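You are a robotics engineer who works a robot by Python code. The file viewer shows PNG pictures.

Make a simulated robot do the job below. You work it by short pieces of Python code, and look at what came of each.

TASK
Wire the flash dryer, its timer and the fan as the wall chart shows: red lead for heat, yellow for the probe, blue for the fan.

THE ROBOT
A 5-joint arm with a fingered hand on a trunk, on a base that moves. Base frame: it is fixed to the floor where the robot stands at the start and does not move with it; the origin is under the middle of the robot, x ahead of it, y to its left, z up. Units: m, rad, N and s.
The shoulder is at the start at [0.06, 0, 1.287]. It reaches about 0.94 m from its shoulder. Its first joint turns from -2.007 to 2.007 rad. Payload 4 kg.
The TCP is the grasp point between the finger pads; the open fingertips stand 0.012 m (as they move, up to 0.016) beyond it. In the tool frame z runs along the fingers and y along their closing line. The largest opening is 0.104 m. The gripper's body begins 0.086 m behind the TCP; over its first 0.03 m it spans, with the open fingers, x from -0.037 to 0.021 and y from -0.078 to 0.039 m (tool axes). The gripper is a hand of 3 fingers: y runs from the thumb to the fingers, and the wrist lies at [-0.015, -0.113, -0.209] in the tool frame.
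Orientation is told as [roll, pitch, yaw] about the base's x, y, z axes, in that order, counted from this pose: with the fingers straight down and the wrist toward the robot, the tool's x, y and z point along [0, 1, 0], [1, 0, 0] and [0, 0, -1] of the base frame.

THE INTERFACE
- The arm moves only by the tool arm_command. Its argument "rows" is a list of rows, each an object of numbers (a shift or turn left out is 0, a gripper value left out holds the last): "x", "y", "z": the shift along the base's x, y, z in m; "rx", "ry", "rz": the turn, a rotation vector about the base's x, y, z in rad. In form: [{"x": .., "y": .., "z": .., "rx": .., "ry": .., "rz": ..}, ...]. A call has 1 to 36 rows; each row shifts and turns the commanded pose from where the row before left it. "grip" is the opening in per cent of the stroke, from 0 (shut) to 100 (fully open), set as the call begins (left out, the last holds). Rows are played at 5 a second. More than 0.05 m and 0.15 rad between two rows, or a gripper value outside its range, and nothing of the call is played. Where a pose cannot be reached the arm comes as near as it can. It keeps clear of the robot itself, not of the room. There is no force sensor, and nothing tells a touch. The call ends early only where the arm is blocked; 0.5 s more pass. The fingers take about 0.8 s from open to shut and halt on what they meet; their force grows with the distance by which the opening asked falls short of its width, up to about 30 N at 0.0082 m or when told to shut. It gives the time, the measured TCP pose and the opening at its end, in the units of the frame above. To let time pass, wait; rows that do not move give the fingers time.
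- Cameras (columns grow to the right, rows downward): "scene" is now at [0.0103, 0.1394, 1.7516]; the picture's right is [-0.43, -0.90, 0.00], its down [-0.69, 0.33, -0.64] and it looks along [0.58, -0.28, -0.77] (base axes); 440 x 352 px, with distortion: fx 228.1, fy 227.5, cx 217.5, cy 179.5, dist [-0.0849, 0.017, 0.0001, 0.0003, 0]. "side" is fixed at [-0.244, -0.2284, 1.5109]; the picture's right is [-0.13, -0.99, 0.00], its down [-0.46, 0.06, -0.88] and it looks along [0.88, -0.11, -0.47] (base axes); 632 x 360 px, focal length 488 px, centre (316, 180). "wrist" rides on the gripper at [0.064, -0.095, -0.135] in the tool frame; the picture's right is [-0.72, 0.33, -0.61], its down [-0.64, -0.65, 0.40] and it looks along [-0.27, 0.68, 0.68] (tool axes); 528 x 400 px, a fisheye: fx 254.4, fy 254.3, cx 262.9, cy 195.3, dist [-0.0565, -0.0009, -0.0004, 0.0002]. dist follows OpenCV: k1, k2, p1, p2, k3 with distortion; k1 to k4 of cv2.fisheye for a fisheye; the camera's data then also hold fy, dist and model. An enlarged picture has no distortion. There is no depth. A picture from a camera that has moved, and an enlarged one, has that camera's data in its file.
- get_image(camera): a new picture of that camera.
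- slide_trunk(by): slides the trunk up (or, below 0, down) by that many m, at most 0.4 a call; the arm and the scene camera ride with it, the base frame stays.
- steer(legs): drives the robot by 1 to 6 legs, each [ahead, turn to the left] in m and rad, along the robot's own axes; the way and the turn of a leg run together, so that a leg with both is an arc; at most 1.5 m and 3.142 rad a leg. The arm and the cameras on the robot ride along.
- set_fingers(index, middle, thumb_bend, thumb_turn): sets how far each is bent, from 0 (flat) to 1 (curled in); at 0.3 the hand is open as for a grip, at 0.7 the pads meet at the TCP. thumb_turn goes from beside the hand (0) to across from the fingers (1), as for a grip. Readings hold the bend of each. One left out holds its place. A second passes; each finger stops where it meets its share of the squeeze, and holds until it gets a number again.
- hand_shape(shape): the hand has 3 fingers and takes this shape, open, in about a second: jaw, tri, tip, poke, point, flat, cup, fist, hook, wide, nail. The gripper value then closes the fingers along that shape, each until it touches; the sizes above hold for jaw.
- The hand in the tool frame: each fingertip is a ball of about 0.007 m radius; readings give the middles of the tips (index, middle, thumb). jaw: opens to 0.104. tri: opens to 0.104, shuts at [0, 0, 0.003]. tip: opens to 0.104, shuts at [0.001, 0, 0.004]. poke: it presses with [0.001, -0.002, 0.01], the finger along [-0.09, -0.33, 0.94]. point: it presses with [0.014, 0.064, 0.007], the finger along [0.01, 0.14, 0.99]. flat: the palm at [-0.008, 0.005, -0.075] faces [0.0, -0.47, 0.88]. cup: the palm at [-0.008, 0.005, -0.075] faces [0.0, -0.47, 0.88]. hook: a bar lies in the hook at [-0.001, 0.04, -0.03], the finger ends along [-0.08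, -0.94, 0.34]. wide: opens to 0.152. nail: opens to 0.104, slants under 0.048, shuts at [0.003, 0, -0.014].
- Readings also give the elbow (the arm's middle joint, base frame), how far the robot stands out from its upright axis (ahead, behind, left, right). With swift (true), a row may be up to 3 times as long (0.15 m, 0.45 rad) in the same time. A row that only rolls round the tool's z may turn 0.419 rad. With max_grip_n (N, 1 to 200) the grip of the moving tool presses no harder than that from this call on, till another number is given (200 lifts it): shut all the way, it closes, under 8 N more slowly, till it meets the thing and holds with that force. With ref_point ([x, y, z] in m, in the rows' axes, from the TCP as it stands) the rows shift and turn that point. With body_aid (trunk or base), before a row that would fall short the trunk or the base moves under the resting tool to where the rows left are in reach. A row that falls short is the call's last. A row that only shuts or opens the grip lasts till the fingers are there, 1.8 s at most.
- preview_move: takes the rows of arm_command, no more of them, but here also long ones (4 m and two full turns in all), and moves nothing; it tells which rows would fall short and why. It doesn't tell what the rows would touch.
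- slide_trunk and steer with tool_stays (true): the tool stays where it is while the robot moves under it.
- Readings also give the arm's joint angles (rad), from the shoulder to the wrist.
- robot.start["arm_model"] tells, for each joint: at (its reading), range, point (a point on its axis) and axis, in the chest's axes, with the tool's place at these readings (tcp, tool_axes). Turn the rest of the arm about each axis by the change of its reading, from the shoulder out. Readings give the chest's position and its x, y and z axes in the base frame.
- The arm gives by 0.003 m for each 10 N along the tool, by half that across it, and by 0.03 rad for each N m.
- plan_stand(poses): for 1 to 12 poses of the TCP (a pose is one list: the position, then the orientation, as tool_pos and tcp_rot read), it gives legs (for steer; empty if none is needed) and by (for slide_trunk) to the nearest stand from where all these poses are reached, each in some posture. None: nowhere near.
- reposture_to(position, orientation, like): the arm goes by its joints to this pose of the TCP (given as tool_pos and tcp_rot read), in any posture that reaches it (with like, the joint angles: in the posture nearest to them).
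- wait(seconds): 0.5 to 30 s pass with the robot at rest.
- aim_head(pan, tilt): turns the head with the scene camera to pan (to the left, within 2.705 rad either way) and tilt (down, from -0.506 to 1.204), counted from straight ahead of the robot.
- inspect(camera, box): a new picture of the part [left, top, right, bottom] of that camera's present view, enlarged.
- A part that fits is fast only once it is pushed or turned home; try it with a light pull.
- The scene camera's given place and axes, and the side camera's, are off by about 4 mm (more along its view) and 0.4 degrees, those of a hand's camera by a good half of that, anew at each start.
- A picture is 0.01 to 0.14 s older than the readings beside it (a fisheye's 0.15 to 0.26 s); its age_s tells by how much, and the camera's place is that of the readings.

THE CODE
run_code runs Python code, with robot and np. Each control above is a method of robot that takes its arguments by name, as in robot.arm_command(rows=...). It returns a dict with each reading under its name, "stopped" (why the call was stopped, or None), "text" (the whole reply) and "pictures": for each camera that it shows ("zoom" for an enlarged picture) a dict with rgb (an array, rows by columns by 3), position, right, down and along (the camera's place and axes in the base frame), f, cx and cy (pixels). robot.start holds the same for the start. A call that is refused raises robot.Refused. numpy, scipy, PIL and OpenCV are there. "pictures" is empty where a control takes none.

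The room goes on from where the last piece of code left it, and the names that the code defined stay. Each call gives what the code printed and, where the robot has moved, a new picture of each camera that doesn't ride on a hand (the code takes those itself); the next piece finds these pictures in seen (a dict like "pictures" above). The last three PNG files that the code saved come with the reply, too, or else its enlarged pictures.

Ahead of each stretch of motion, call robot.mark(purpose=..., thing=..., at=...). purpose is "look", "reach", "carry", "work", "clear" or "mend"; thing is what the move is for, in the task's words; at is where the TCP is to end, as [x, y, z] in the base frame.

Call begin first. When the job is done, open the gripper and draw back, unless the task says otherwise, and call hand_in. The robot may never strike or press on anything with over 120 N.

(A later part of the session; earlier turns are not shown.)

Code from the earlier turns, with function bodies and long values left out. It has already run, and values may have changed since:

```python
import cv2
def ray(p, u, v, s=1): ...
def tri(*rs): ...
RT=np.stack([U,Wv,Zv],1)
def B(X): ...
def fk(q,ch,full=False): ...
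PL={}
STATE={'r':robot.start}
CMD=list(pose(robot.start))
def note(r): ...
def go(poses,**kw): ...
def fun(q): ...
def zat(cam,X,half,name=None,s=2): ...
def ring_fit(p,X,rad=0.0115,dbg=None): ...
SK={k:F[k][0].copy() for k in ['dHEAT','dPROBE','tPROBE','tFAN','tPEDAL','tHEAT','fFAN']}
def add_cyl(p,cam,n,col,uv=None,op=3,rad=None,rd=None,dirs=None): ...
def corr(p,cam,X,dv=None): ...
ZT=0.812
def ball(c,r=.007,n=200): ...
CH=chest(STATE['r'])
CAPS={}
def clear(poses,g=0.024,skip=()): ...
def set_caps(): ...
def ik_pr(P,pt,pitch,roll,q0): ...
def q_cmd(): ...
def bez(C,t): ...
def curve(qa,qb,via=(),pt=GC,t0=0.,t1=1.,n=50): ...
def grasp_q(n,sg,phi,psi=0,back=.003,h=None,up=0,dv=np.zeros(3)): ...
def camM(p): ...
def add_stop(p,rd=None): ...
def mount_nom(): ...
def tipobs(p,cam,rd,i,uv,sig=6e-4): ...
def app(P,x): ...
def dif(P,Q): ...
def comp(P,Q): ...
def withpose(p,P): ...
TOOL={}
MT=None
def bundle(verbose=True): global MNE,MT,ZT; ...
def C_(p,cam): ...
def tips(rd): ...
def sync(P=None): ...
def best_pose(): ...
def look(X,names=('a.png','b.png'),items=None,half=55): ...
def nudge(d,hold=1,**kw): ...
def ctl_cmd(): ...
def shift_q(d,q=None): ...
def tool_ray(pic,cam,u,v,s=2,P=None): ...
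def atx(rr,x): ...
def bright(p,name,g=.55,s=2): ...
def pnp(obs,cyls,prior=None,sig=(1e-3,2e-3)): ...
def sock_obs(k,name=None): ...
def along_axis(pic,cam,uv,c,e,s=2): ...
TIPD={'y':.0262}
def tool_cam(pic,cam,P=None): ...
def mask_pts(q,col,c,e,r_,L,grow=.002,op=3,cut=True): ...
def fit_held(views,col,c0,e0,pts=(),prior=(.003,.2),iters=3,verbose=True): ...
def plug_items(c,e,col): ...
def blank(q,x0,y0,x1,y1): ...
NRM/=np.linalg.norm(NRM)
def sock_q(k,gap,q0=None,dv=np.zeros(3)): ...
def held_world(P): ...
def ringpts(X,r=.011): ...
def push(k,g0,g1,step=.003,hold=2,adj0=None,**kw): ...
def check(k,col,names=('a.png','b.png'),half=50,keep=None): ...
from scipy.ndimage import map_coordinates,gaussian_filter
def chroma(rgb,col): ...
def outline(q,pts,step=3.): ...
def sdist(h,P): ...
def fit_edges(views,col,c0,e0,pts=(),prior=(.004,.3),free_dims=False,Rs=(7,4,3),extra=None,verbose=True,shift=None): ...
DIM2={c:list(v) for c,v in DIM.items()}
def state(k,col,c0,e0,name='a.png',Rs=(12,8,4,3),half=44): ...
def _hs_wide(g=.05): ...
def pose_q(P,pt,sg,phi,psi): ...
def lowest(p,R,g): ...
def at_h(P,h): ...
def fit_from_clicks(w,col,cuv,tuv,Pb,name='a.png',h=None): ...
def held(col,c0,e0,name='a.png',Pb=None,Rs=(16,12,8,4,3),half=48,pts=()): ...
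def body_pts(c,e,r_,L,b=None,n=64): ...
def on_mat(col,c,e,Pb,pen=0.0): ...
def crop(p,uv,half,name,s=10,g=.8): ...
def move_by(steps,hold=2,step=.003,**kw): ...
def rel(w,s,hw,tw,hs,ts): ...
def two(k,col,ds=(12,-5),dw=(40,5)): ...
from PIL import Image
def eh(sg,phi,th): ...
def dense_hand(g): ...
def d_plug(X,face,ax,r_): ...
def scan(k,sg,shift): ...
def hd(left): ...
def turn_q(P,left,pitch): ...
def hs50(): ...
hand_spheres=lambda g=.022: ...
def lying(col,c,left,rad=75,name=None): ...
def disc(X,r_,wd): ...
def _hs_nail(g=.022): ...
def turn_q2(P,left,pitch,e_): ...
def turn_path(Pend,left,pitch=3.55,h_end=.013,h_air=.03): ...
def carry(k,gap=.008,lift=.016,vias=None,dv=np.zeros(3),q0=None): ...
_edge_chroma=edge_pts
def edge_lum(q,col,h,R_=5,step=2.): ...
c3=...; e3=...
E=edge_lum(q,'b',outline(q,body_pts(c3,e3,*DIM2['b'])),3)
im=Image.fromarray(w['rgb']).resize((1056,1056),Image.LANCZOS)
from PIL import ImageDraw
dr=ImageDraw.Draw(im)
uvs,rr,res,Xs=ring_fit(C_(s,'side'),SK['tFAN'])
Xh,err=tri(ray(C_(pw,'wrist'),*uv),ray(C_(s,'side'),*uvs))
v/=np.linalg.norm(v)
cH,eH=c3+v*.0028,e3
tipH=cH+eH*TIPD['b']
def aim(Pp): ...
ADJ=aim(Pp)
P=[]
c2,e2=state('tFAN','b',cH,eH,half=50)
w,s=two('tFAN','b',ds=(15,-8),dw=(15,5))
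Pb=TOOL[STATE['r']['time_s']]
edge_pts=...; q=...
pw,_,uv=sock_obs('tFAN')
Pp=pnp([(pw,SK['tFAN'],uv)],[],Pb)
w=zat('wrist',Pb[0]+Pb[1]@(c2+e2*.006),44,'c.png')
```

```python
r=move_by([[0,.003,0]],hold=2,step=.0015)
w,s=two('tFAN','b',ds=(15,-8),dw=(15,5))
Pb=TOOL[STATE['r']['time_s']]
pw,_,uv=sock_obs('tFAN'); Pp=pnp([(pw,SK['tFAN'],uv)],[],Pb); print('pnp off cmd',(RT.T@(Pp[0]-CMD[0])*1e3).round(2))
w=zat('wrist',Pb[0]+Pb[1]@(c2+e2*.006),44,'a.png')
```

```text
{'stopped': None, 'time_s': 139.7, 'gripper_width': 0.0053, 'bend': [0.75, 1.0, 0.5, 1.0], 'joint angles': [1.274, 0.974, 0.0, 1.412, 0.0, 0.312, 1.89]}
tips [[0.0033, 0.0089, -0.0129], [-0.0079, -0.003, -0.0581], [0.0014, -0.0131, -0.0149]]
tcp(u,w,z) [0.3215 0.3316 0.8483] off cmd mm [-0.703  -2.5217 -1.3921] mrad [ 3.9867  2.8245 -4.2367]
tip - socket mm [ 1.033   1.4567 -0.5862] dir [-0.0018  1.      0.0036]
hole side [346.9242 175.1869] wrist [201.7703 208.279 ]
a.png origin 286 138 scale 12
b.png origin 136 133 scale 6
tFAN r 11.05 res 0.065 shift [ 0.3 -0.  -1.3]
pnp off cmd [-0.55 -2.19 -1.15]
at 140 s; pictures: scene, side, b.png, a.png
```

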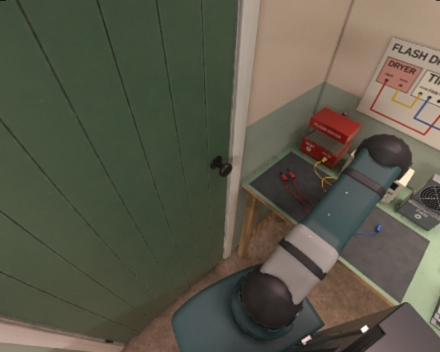

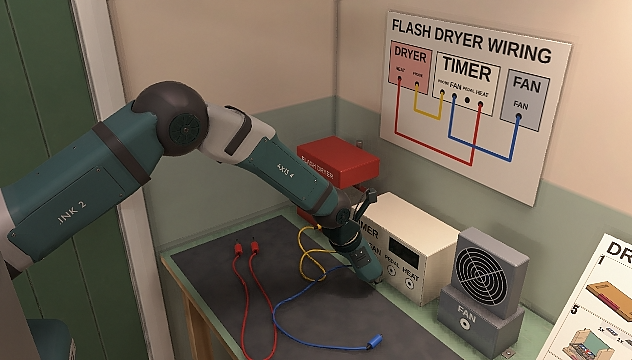

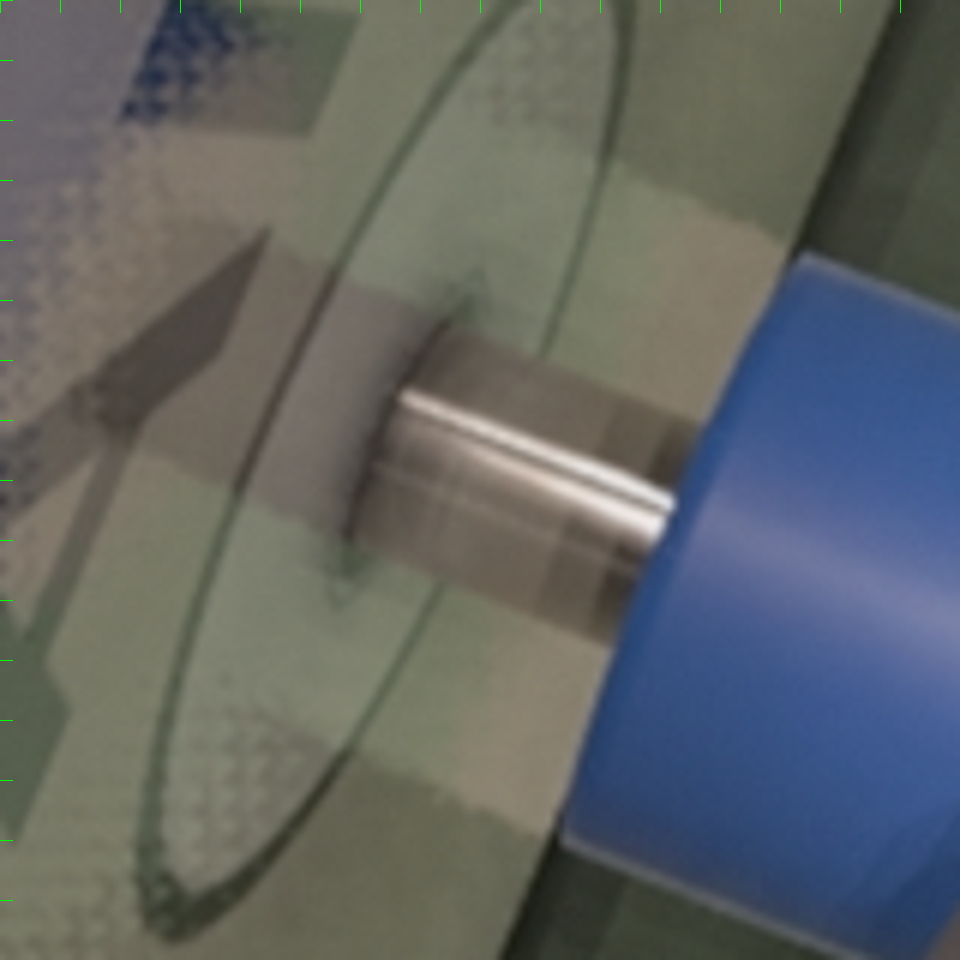

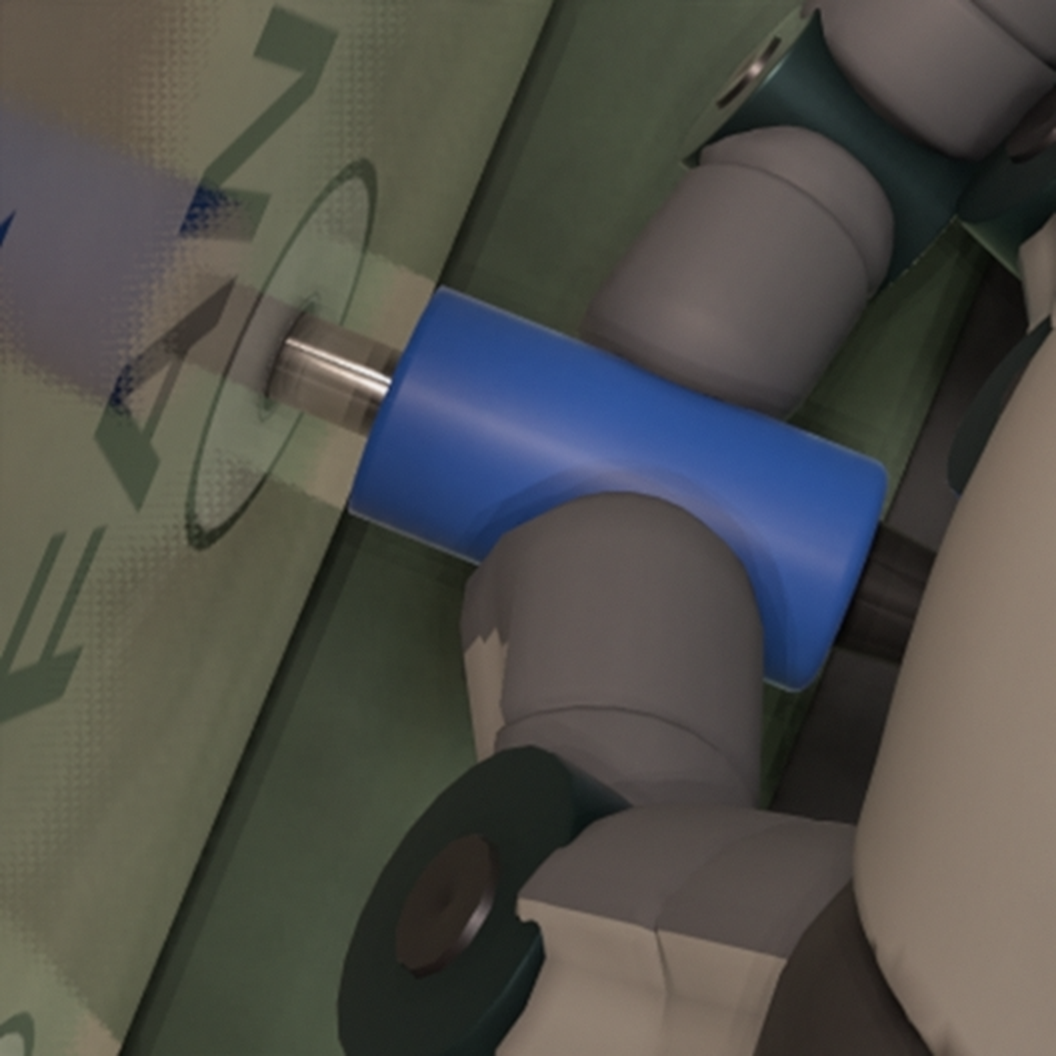

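```python
r=move_by([[0,.0003,.0014],[0,.003,0]],hold=2,step=.0015)
w,s=two('tFAN','b',ds=(15,-8),dw=(15,5))
Pb=TOOL[STATE['r']['time_s']]
pw,_,uv=sock_obs('tFAN'); Pp=pnp([(pw,SK['tFAN'],uv)],[],Pb); print('pnp off cmd',(RT.T@(Pp[0]-CMD[0])*1e3).round(2))
edge_pts=_edge_chroma; c2,e2=state('tFAN','b',c2,e2,half=44)
```

```text
{'stopped': None, 'time_s': 140.8, 'gripper_width': 0.0053, 'bend': [0.75, 1.0, 0.5, 1.0], 'joint angles': [1.274, 0.979, 0.0, 1.396, 0.0, 0.33, 1.888]}
tips [[0.0033, 0.0089, -0.0129], [-0.0079, -0.003, -0.0581], [0.0012, -0.014, -0.0144]]
tcp(u,w,z) [0.322  0.3331 0.8493] off cmd mm [-0.21   -4.2703 -1.7919] mrad [-2.8331  2.4636 -4.3859]
tip - socket mm [ 1.0777  3.5058 -0.1243] dir [-0.0005  1.     -0.0032]
hole side [340.9242 181.0869] wrist [211.185  214.8407]
a.png origin 280 144 scale 12
b.png origin 146 139 scale 6
tFAN r 11.04 res 0.069 shift [-0.3 -0.  -1. ]
pnp off cmd [ 0.01 -3.58 -2.03]
c [ 0.0043 -0.0043 -0.0142] e [ 0.8787 -0.0444  0.4753] phi 28.4 theta -2.5 tip [ 0.0242 -0.0053 -0.0034] sd [0.06 0.09 0.11] [0.4 0.3] n [287] med [np.float64(0.24)] shift [-0.  0.] 
arm off [-0.2 -3.8 -2.1] dir [-0.0381 -0.0039  0.0764] face-sock [ 0.6 -6.1  3.4] tip-sock [0.2 2.9 4.1]
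at 141 s; pictures: scene, side, b.png, a.png
```

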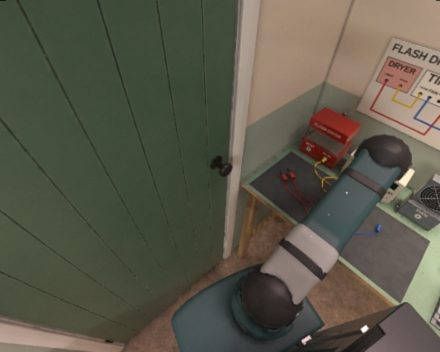

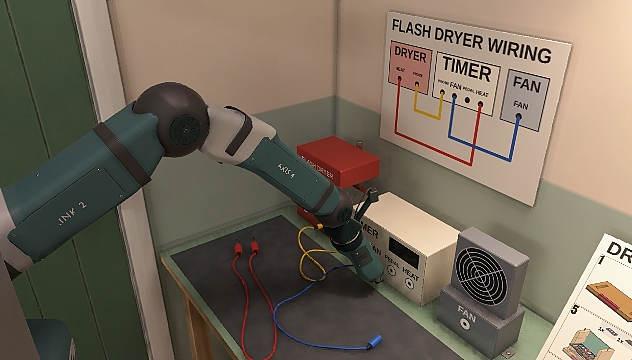

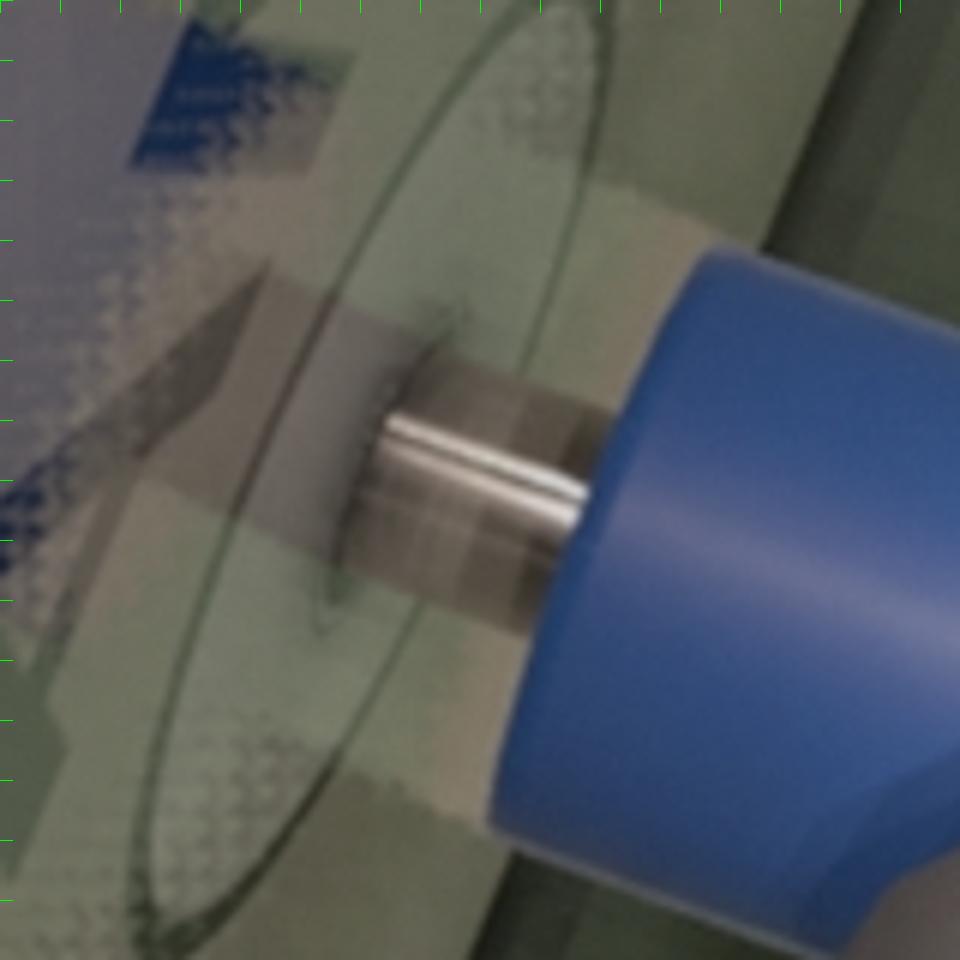

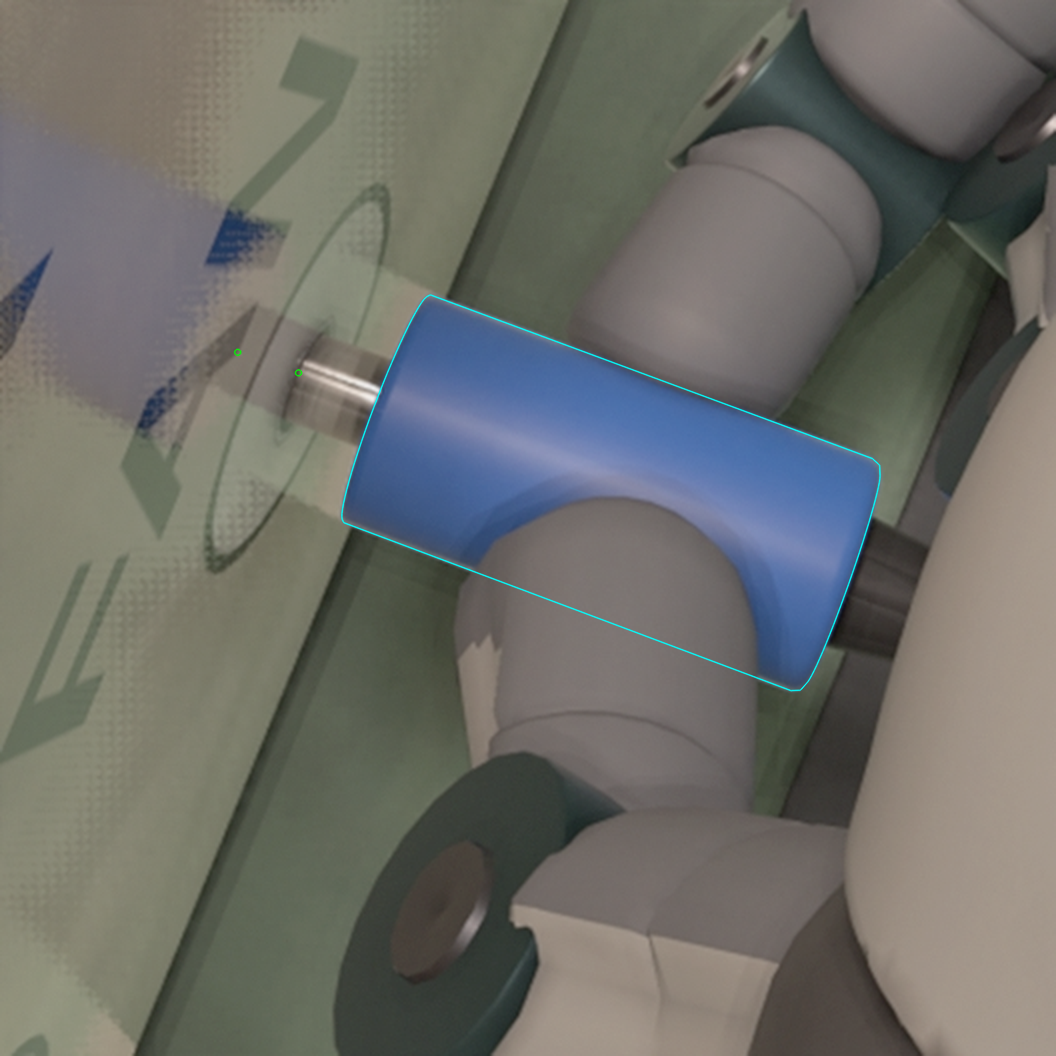

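```python
r=move_by([[-.0008,.001,0],[-.0003,.0065,-.0003]],hold=2,step=.0014)
w,s=two('tFAN','b',ds=(15,-8),dw=(15,5))
Pb=TOOL[STATE['r']['time_s']]
c2,e2=state('tFAN','b',c2,e2,half=50)
```

```text
{'stopped': None, 'time_s': 142.5, 'gripper_width': 0.0054, 'bend': [0.75, 1.0, 0.5, 1.0], 'joint angles': [1.274, 0.995, 0.0, 1.363, 0.0, 0.349, 1.89]}
tips [[0.0033, 0.0089, -0.0129], [-0.0079, -0.003, -0.0581], [0.0012, -0.014, -0.0144]]
tcp(u,w,z) [0.3223 0.3388 0.8497] off cmd mm [ 1.1989 -6.1418 -1.0962] mrad [-3.6378  2.7296 -7.7328]
tip - socket mm [1.6353 8.9833 0.6123] dir [ 0.0021  1.     -0.0035]
hole side [329.0242 187.0869] wrist [248.0796 234.5869]
a.png origin 269 150 scale 12
b.png origin 183 159 scale 6
c [ 0.0034 -0.0041 -0.0143] e [ 0.8779 -0.0361  0.4774] phi 28.5 theta -2.1 tip [ 0.0233 -0.0049 -0.0034] sd [0.09 0.12 0.14] [0.6 0.4] n [248] med [np.float64(0.27)] shift [-0.  0.] 
arm off [ 1.5 -5.8 -1. ] dir [-0.0307 -0.003   0.069 ] face-sock [ 1.1 -1.5  3.5] tip-sock [0.7 7.6 4.1]
at 143 s; pictures: scene, side, b.png, a.png
```

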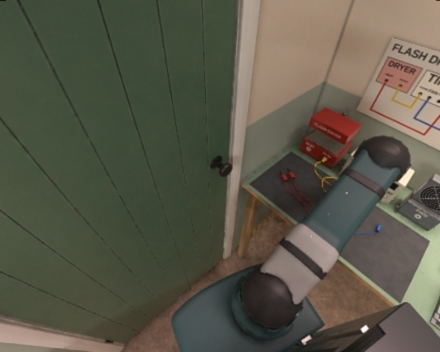

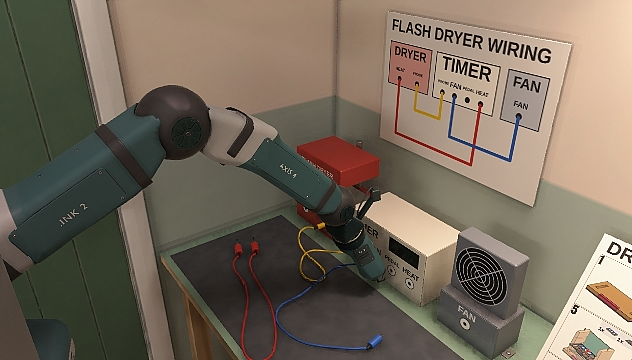

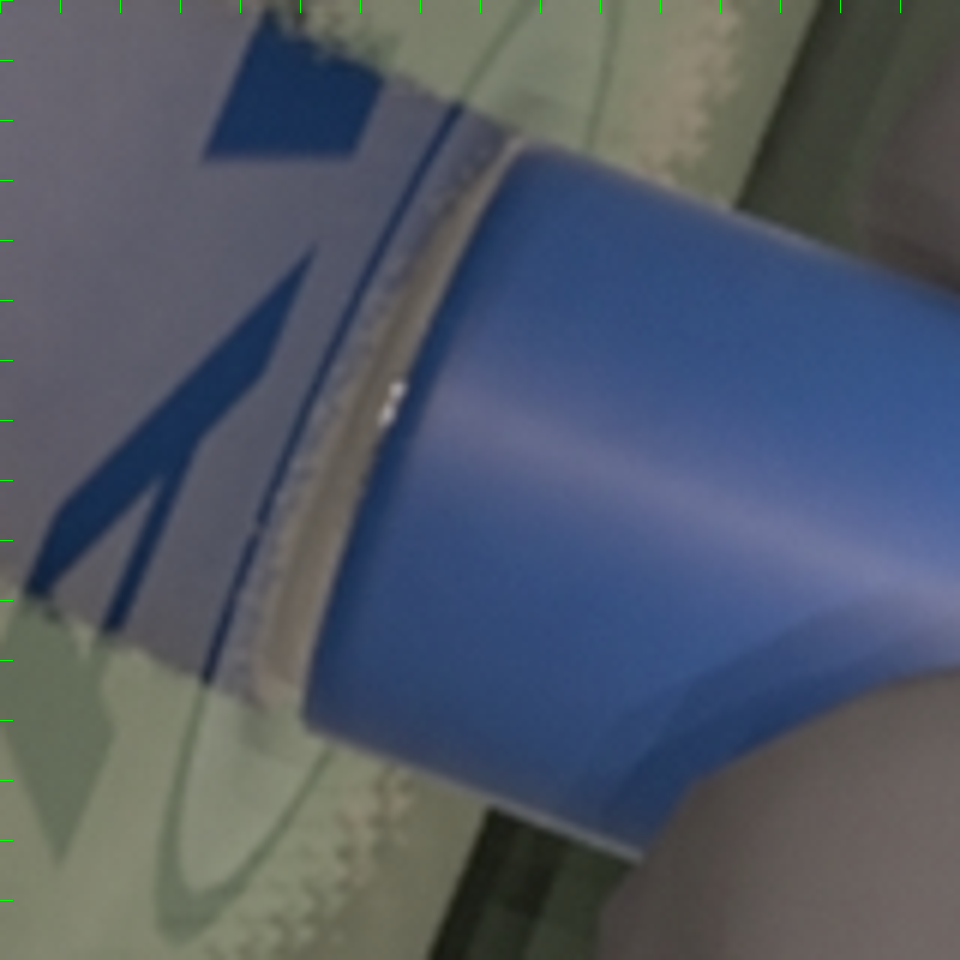

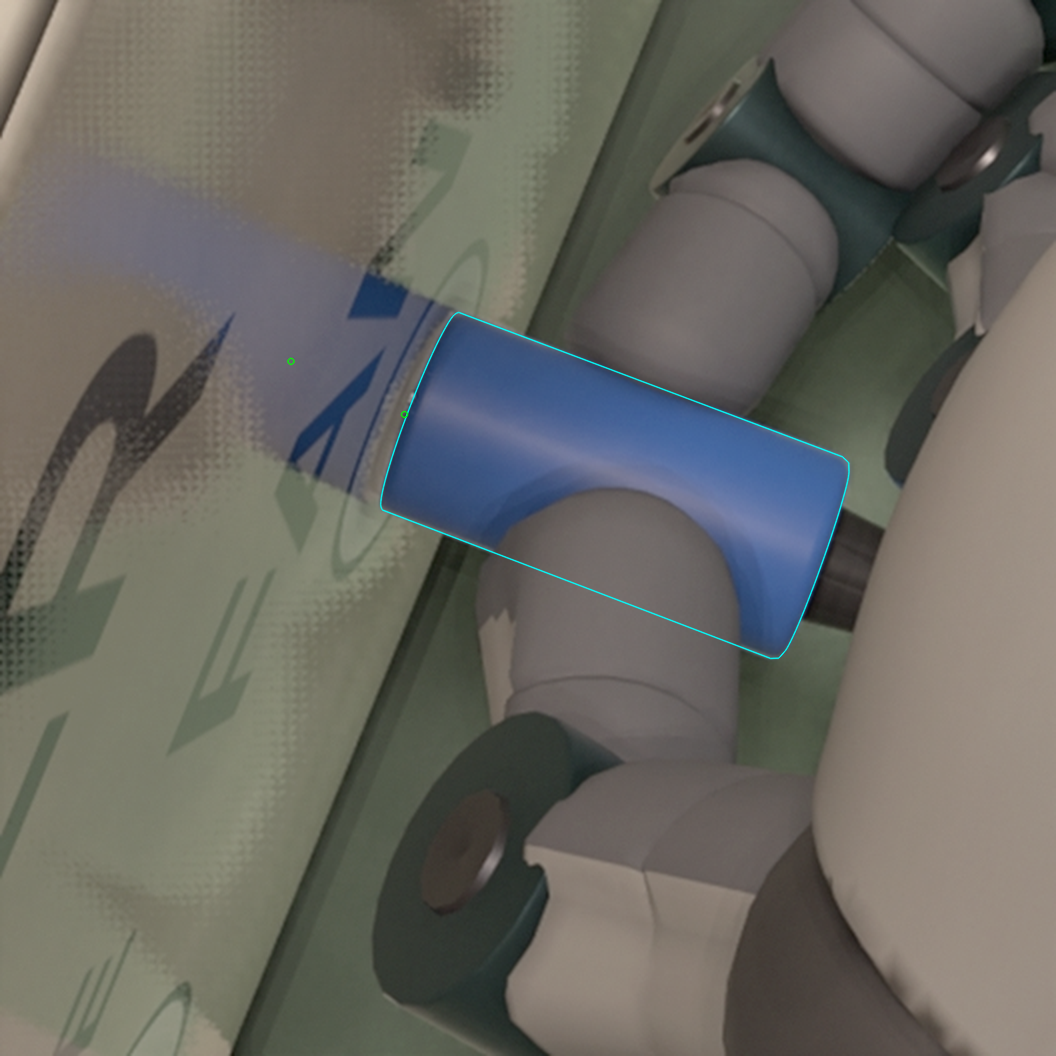

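```python
r=move_by([[-.001,.002,0]],hold=2,step=.0012)
w,s=two('tFAN','b',ds=(15,-8),dw=(15,5))
c2,e2=state('tFAN','b',c2,e2,half=50)
```

```text
{'stopped': None, 'time_s': 143.4, 'gripper_width': 0.0058, 'bend': [0.75, 1.0, 0.5, 1.0], 'joint angles': [1.272, 0.998, 0.0, 1.356, 0.0, 0.351, 1.892]}
tips [[0.0039, 0.0089, -0.0124], [-0.0079, -0.003, -0.0581], [0.0012, -0.014, -0.0144]]
tcp(u,w,z) [0.3204 0.3398 0.8502] off cmd mm [ 0.2688 -7.1001 -0.6004] mrad [-3.6365  2.0541 -7.7316]
tip - socket mm [0.2799 9.3294 0.653 ] dir [ 0.0021  1.     -0.0045]
hole side [329.0242 187.0869] wrist [260.0092 220.2798]
a.png origin 269 150 scale 12
b.png origin 195 145 scale 6
c [ 0.0032 -0.0041 -0.0145] e [ 0.8825 -0.0237  0.4697] phi 28.0 theta -1.4 tip [ 0.0232 -0.0046 -0.0039] sd [0.08 0.11 0.14] [0.6 0.4] n [251] med [np.float64(0.26)] shift [-0.  0.] 
arm off [ 1.1 -7.4 -1. ] dir [-0.0153 -0.0024  0.0669] face-sock [ 0.  -1.4  3.7] tip-sock [-0.2  7.6  4.3]
at 143 s; pictures: scene, side, b.png, a.png
```

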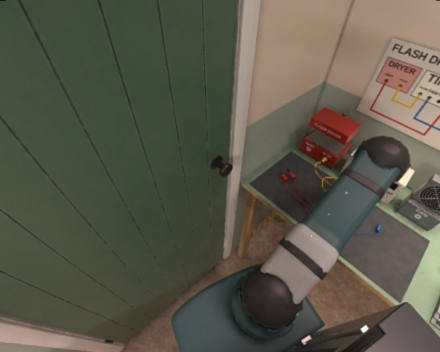

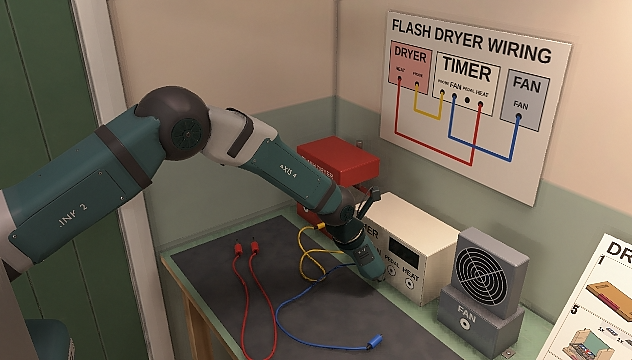

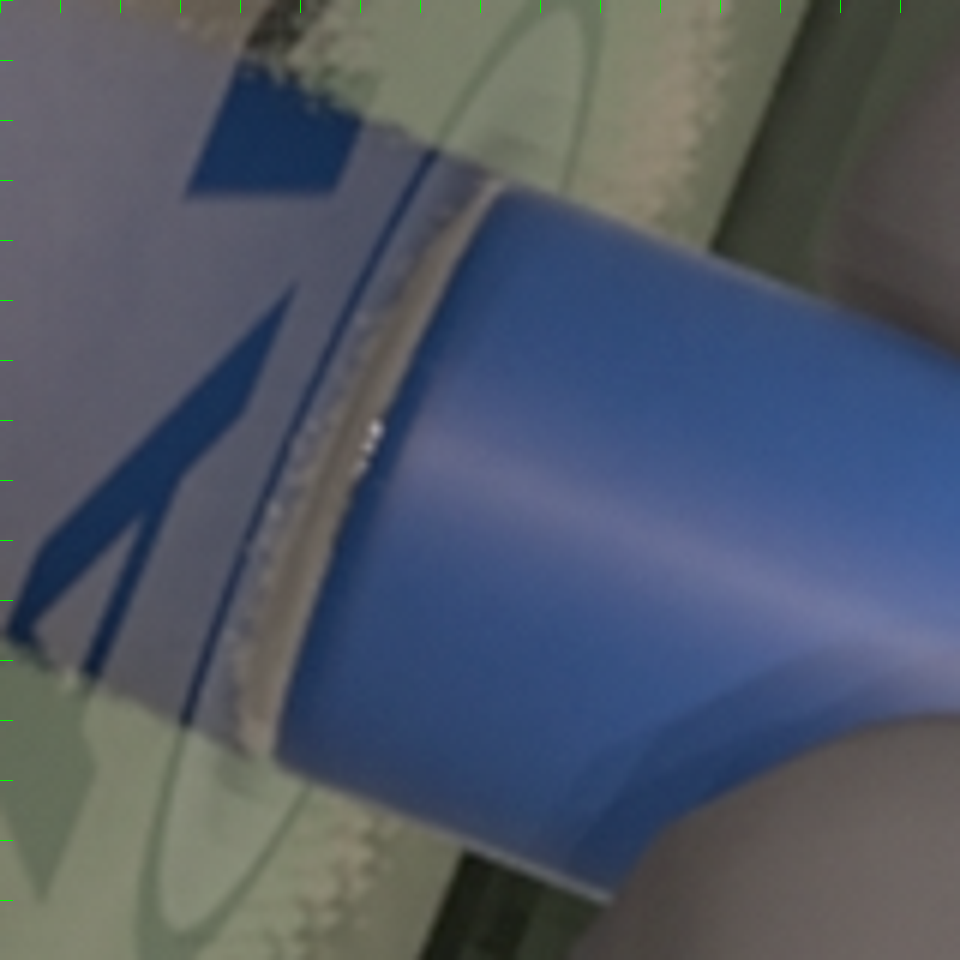

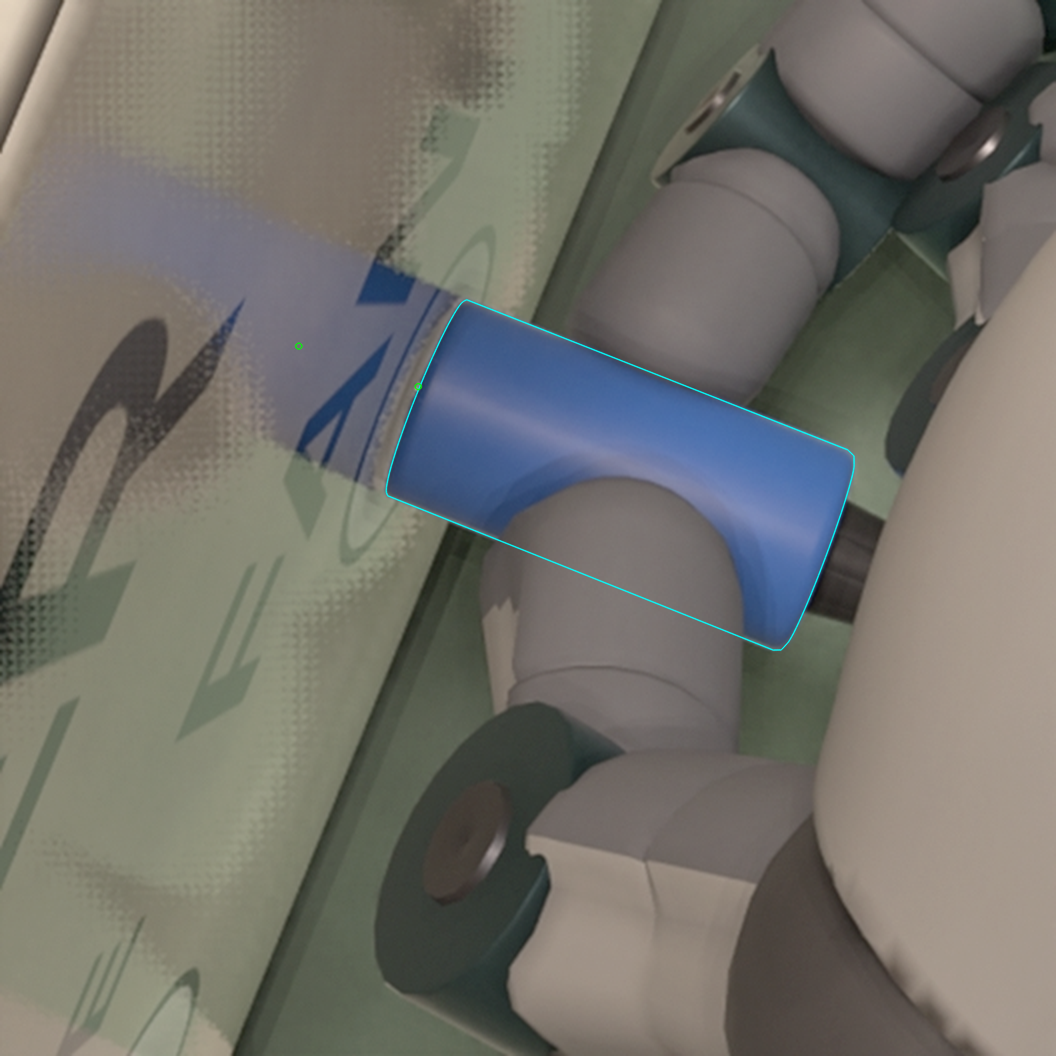

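```python
r=move_by([[.0012,-.0102,0]],hold=2,step=.0026)
w,s=two('tFAN','b',ds=(15,-8),dw=(15,5))
c2,e2=state('tFAN','b',c2,e2,half=50)
```

```text
{'stopped': None, 'time_s': 144.8, 'gripper_width': 0.0044, 'bend': [0.74, 1.0, 0.5, 1.0], 'joint angles': [1.272, 0.986, 0.0, 1.379, 0.0, 0.337, 1.892]}
tips [[0.0043, 0.0103, -0.013], [-0.0079, -0.003, -0.0581], [0.0012, -0.0132, -0.0142]]
tcp(u,w,z) [0.3204 0.3383 0.8505] off cmd mm [-0.9385  1.6234 -0.2959] mrad [-1.2592  0.906  -4.6862]
tip - socket mm [0.0676 8.2197 0.2908] dir [-0.001   1.     -0.0009]
hole side [335.0242 187.0869] wrist [252.4016 215.8395]
a.png origin 275 150 scale 12
b.png origin 187 140 scale 6
c [ 0.0043 -0.0037 -0.0141] e [ 0.882  -0.0202  0.4708] phi 28.1 theta -1.2 tip [ 0.0243 -0.0041 -0.0034] sd [0.08 0.11 0.14] [0.6 0.4] n [250] med [np.float64(0.24)] shift [-0.  0.] 
arm off [-0.2  1.7 -1.4] dir [-0.0167 -0.0025  0.0671] face-sock [ 0.2 -1.3  3.1] tip-sock [-0.   7.7  3.7]
at 145 s; pictures: scene, side, b.png, a.png
```

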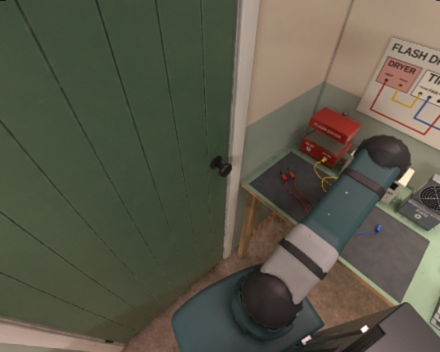

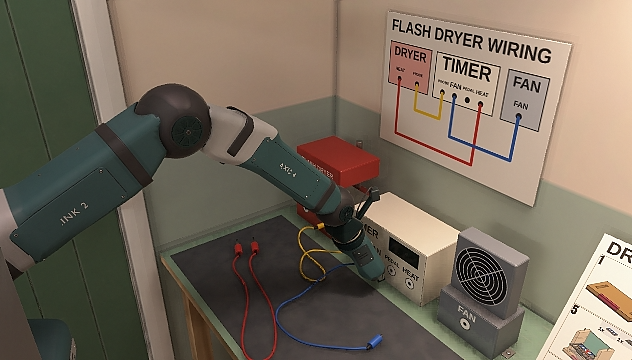

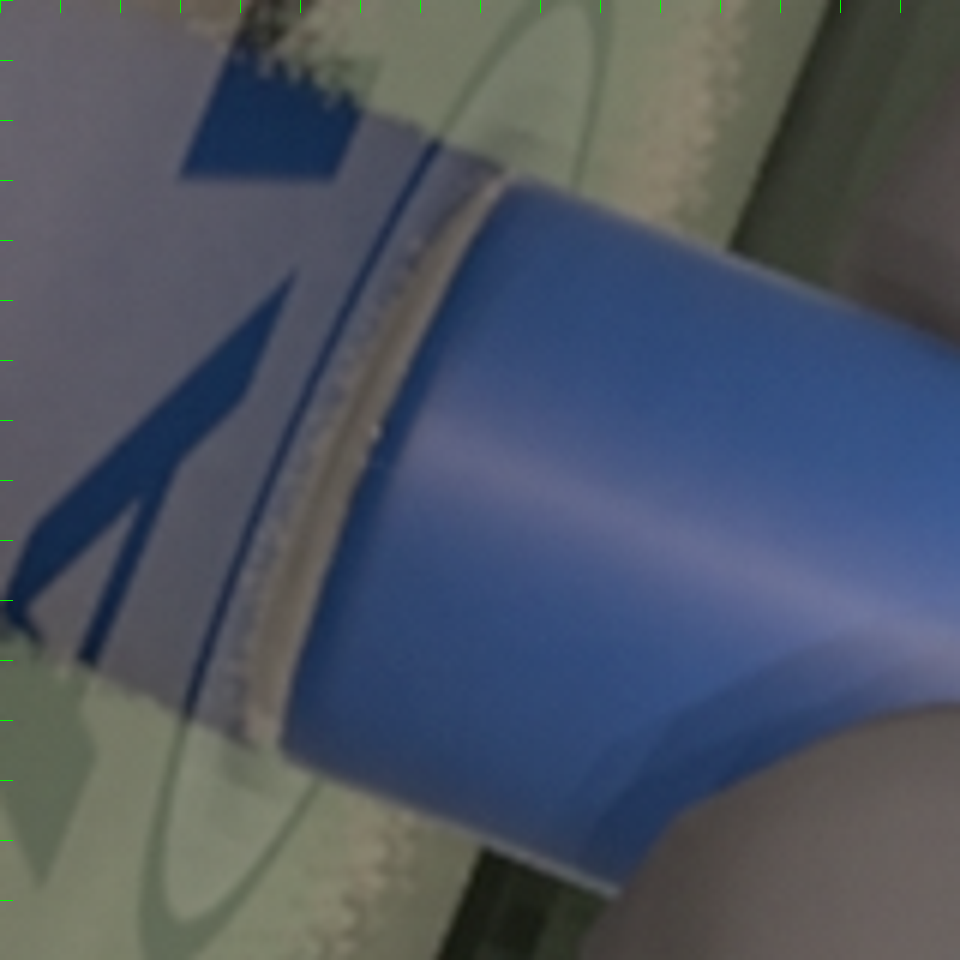

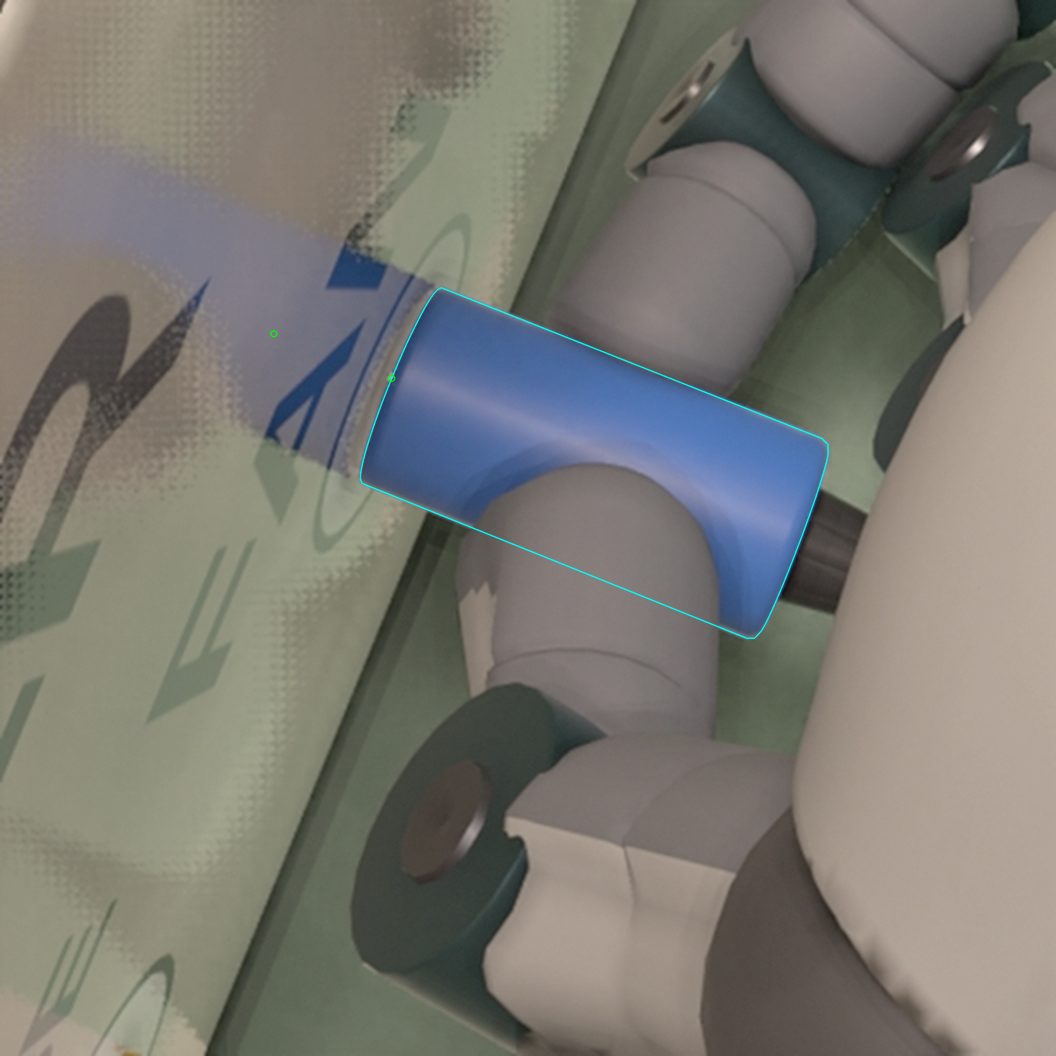

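```python
r=move_by([[0,-.0013,0]],hold=2,step=.002)
w,s=two('tFAN','b',ds=(15,-8),dw=(15,5))
c2,e2=state('tFAN','b',c2,e2,half=50,name='c.png')
PL['b2']=lying('b',PL['b2'][0],10,rad=58,name='a.png')
```

```text
{'stopped': None, 'time_s': 145.4, 'gripper_width': 0.0042, 'bend': [0.74, 1.0, 0.5, 1.0], 'joint angles': [1.272, 0.984, 0.0, 1.384, 0.0, 0.333, 1.888]}
tips [[0.0039, 0.0083, -0.0124], [-0.0079, -0.003, -0.0581], [0.0012, -0.0132, -0.0142]]
tcp(u,w,z) [0.3205 0.3377 0.8491] off cmd mm [-0.8228  2.2936 -1.6959] mrad [-0.6123  2.9318 -5.3357]
tip - socket mm [-0.7235  7.7702  0.0314] dir [-0.0024  1.     -0.0008]
hole side [335.0242 187.0869] wrist [245.3174 220.0073]
a.png origin 275 150 scale 12
b.png origin 180 145 scale 6
c [ 0.0048 -0.0038 -0.014 ] e [ 0.8927 -0.0052  0.4506] phi 26.8 theta -0.3 tip [ 0.0251 -0.004  -0.0037] sd [0.08 0.11 0.14] [0.5 0.4] n [250] med [np.float64(0.23)] shift [-0.  0.] 
arm off [-1.   2.5 -1.6] dir [ 0.0082 -0.0028  0.0748] face-sock [-0.2 -1.3  3.2] tip-sock [-0.2  7.7  3.9]
[0.4888 0.2101 0.8295] left of w 10.2 left of radial 22.8 res 0.57
at 145 s; pictures: scene, side, b.png, c.png, a.png
```

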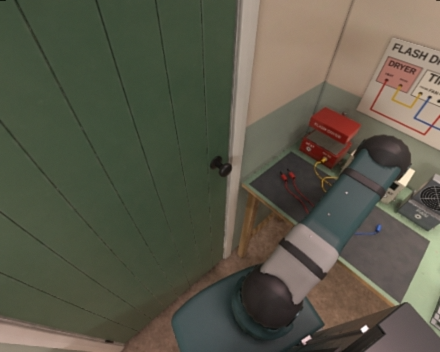

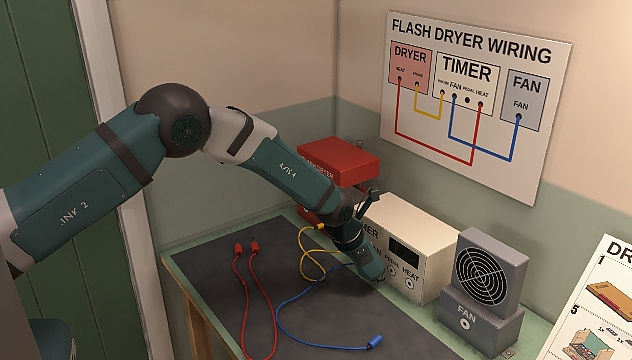

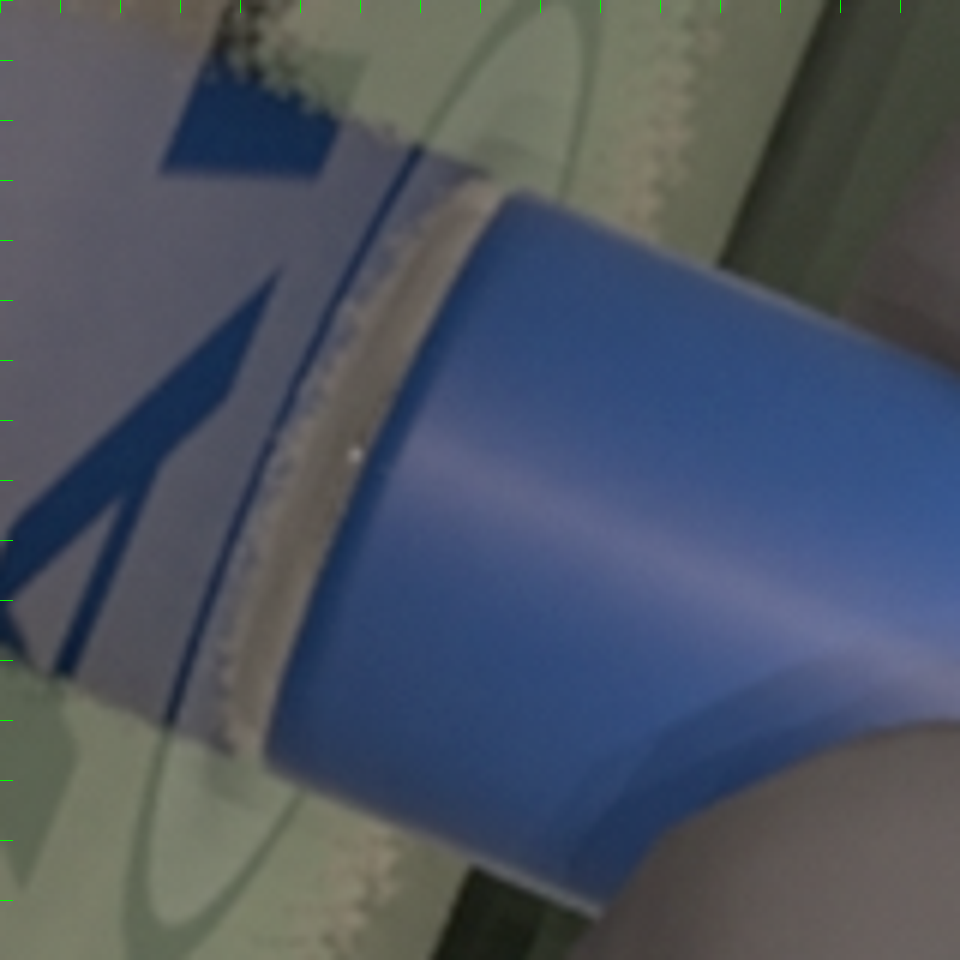

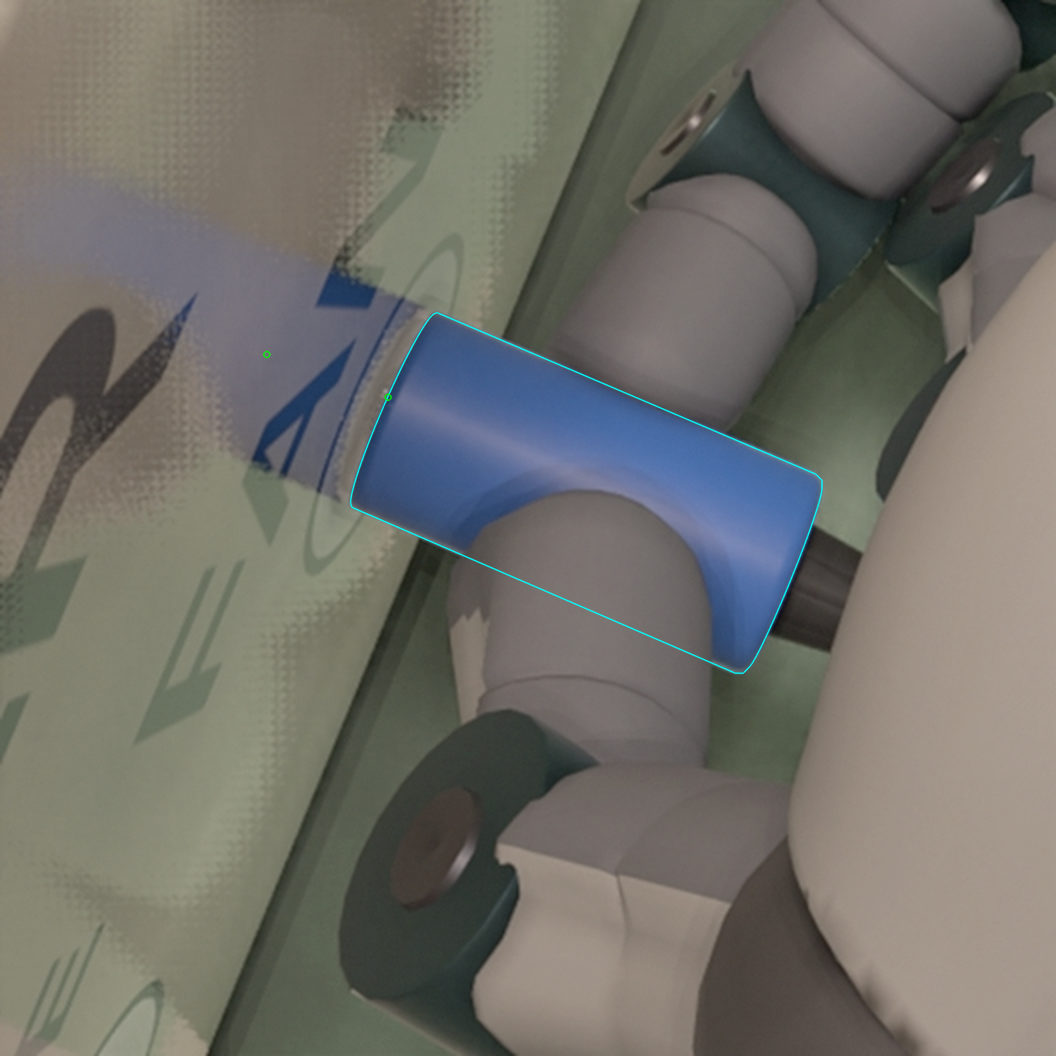

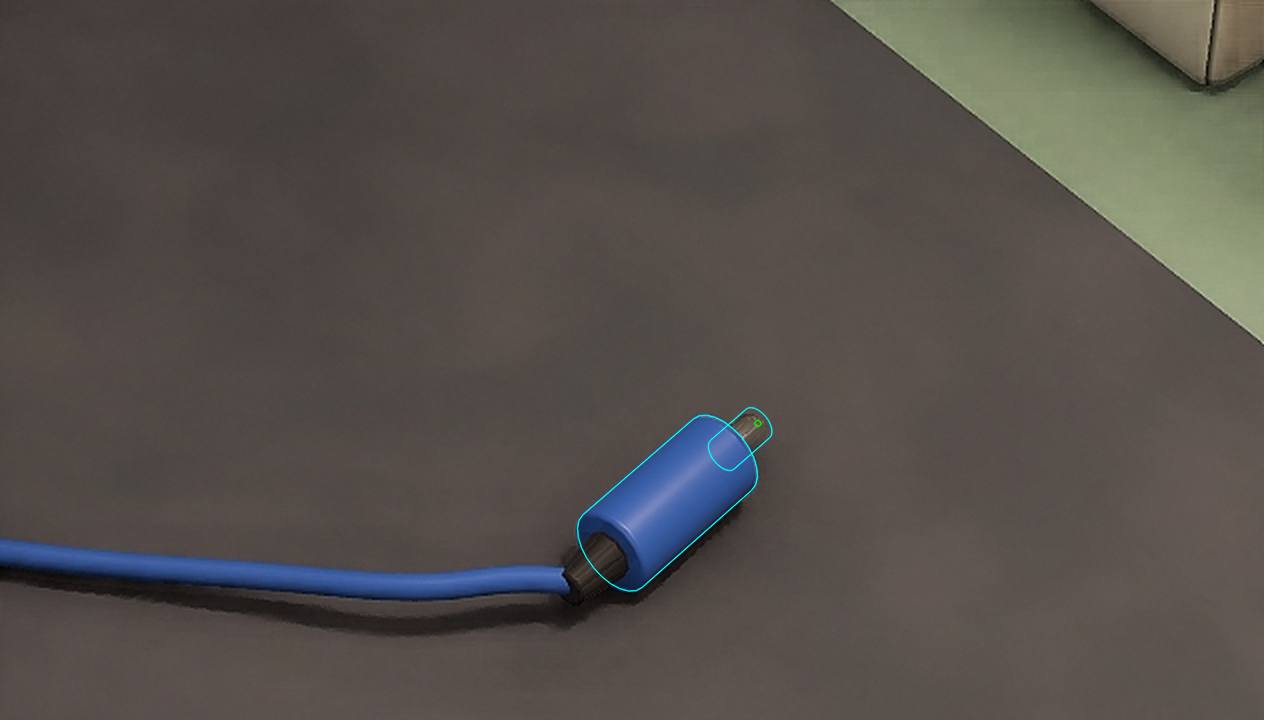

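```python
def release(thing,grip=21,side=.002,fw=.004,skip=()):
    r=move_by([[.0003,fw,0]],hold=0,step=.004)
    q=q_cmd(); p,R=fk(q,CH); yb=RT.T@R[:,1]; zb=RT.T@R[:,2]; d0=-yb*side+np.array([0,-.0015,0])
    P=[fk(shift_q(d0*a,q),CH) for a in (.5,1,1)]+[fk(shift_q(d0-zb*s_+np.array([0,0,h_]),q),CH) for s_,h_ in ((.006,0),(.016,0),(.03,.002),(.042,.008))]
    clear(P,grip*.00104,skip=skip)
    robot.mark(purpose='clear',thing=thing,at=list(map(float,P[-1][0])))
    return go(P,grip=grip)
CAPS['b1']=(SK['tFAN'],SK['tFAN']-NRM*.038,.0068); CAPS['b2']=(PL['b2'][0]-PL['b2'][1]*.0137,PL['b2'][0]+PL['b2'][1]*.0137,.0068)
r=release('blue lead at timer FAN',grip=25,skip=('b1',))
w=zat('wrist',SK['tFAN']-NRM*.015,55,'b.png'); z=zat('side',B([.38,.19,ZT]),110,'a.png')
```

```text
{'stopped': None, 'time_s': 146.1, 'gripper_width': 0.0043, 'bend': [0.74, 1.0, 0.5, 1.0], 'joint angles': [1.272, 0.99, 0.0, 1.372, 0.0, 0.346, 1.888]}
tips [[0.0043, 0.0097, -0.0116], [-0.0079, -0.003, -0.0581], [0.0012, -0.0132, -0.0142]]
tcp(u,w,z) [0.3206 0.3381 0.8491] off cmd mm [-1.0243 -1.3067 -1.6944] mrad [-5.8118  0.8982 -3.7872]
clearance mm (row, part): {'timer': (np.float64(7.5), 0, 0), 'mat': (np.float64(10.5), 0, 4), 'y1': (np.float64(26.0), 1, 12)}
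{'stopped': None, 'time_s': 147.9, 'gripper_width': 0.0277, 'bend': [0.71, 0.93, 0.5, 1.0], 'joint angles': [1.309, 0.86, 0.0, 1.506, 0.0, 0.332, 1.883]}
tips [[0.0027, 0.0209, -0.0134], [-0.0092, -0.0044, -0.0484], [0.0023, -0.0214, -0.0146]]
tcp(u,w,z) [0.3451 0.3175 0.8863] off cmd mm [ 0.3918  0.3667 -0.8099] mrad [ 1.8714 -0.724  -0.9126]
at 148 s; pictures: scene, side, b.png, a.png
```

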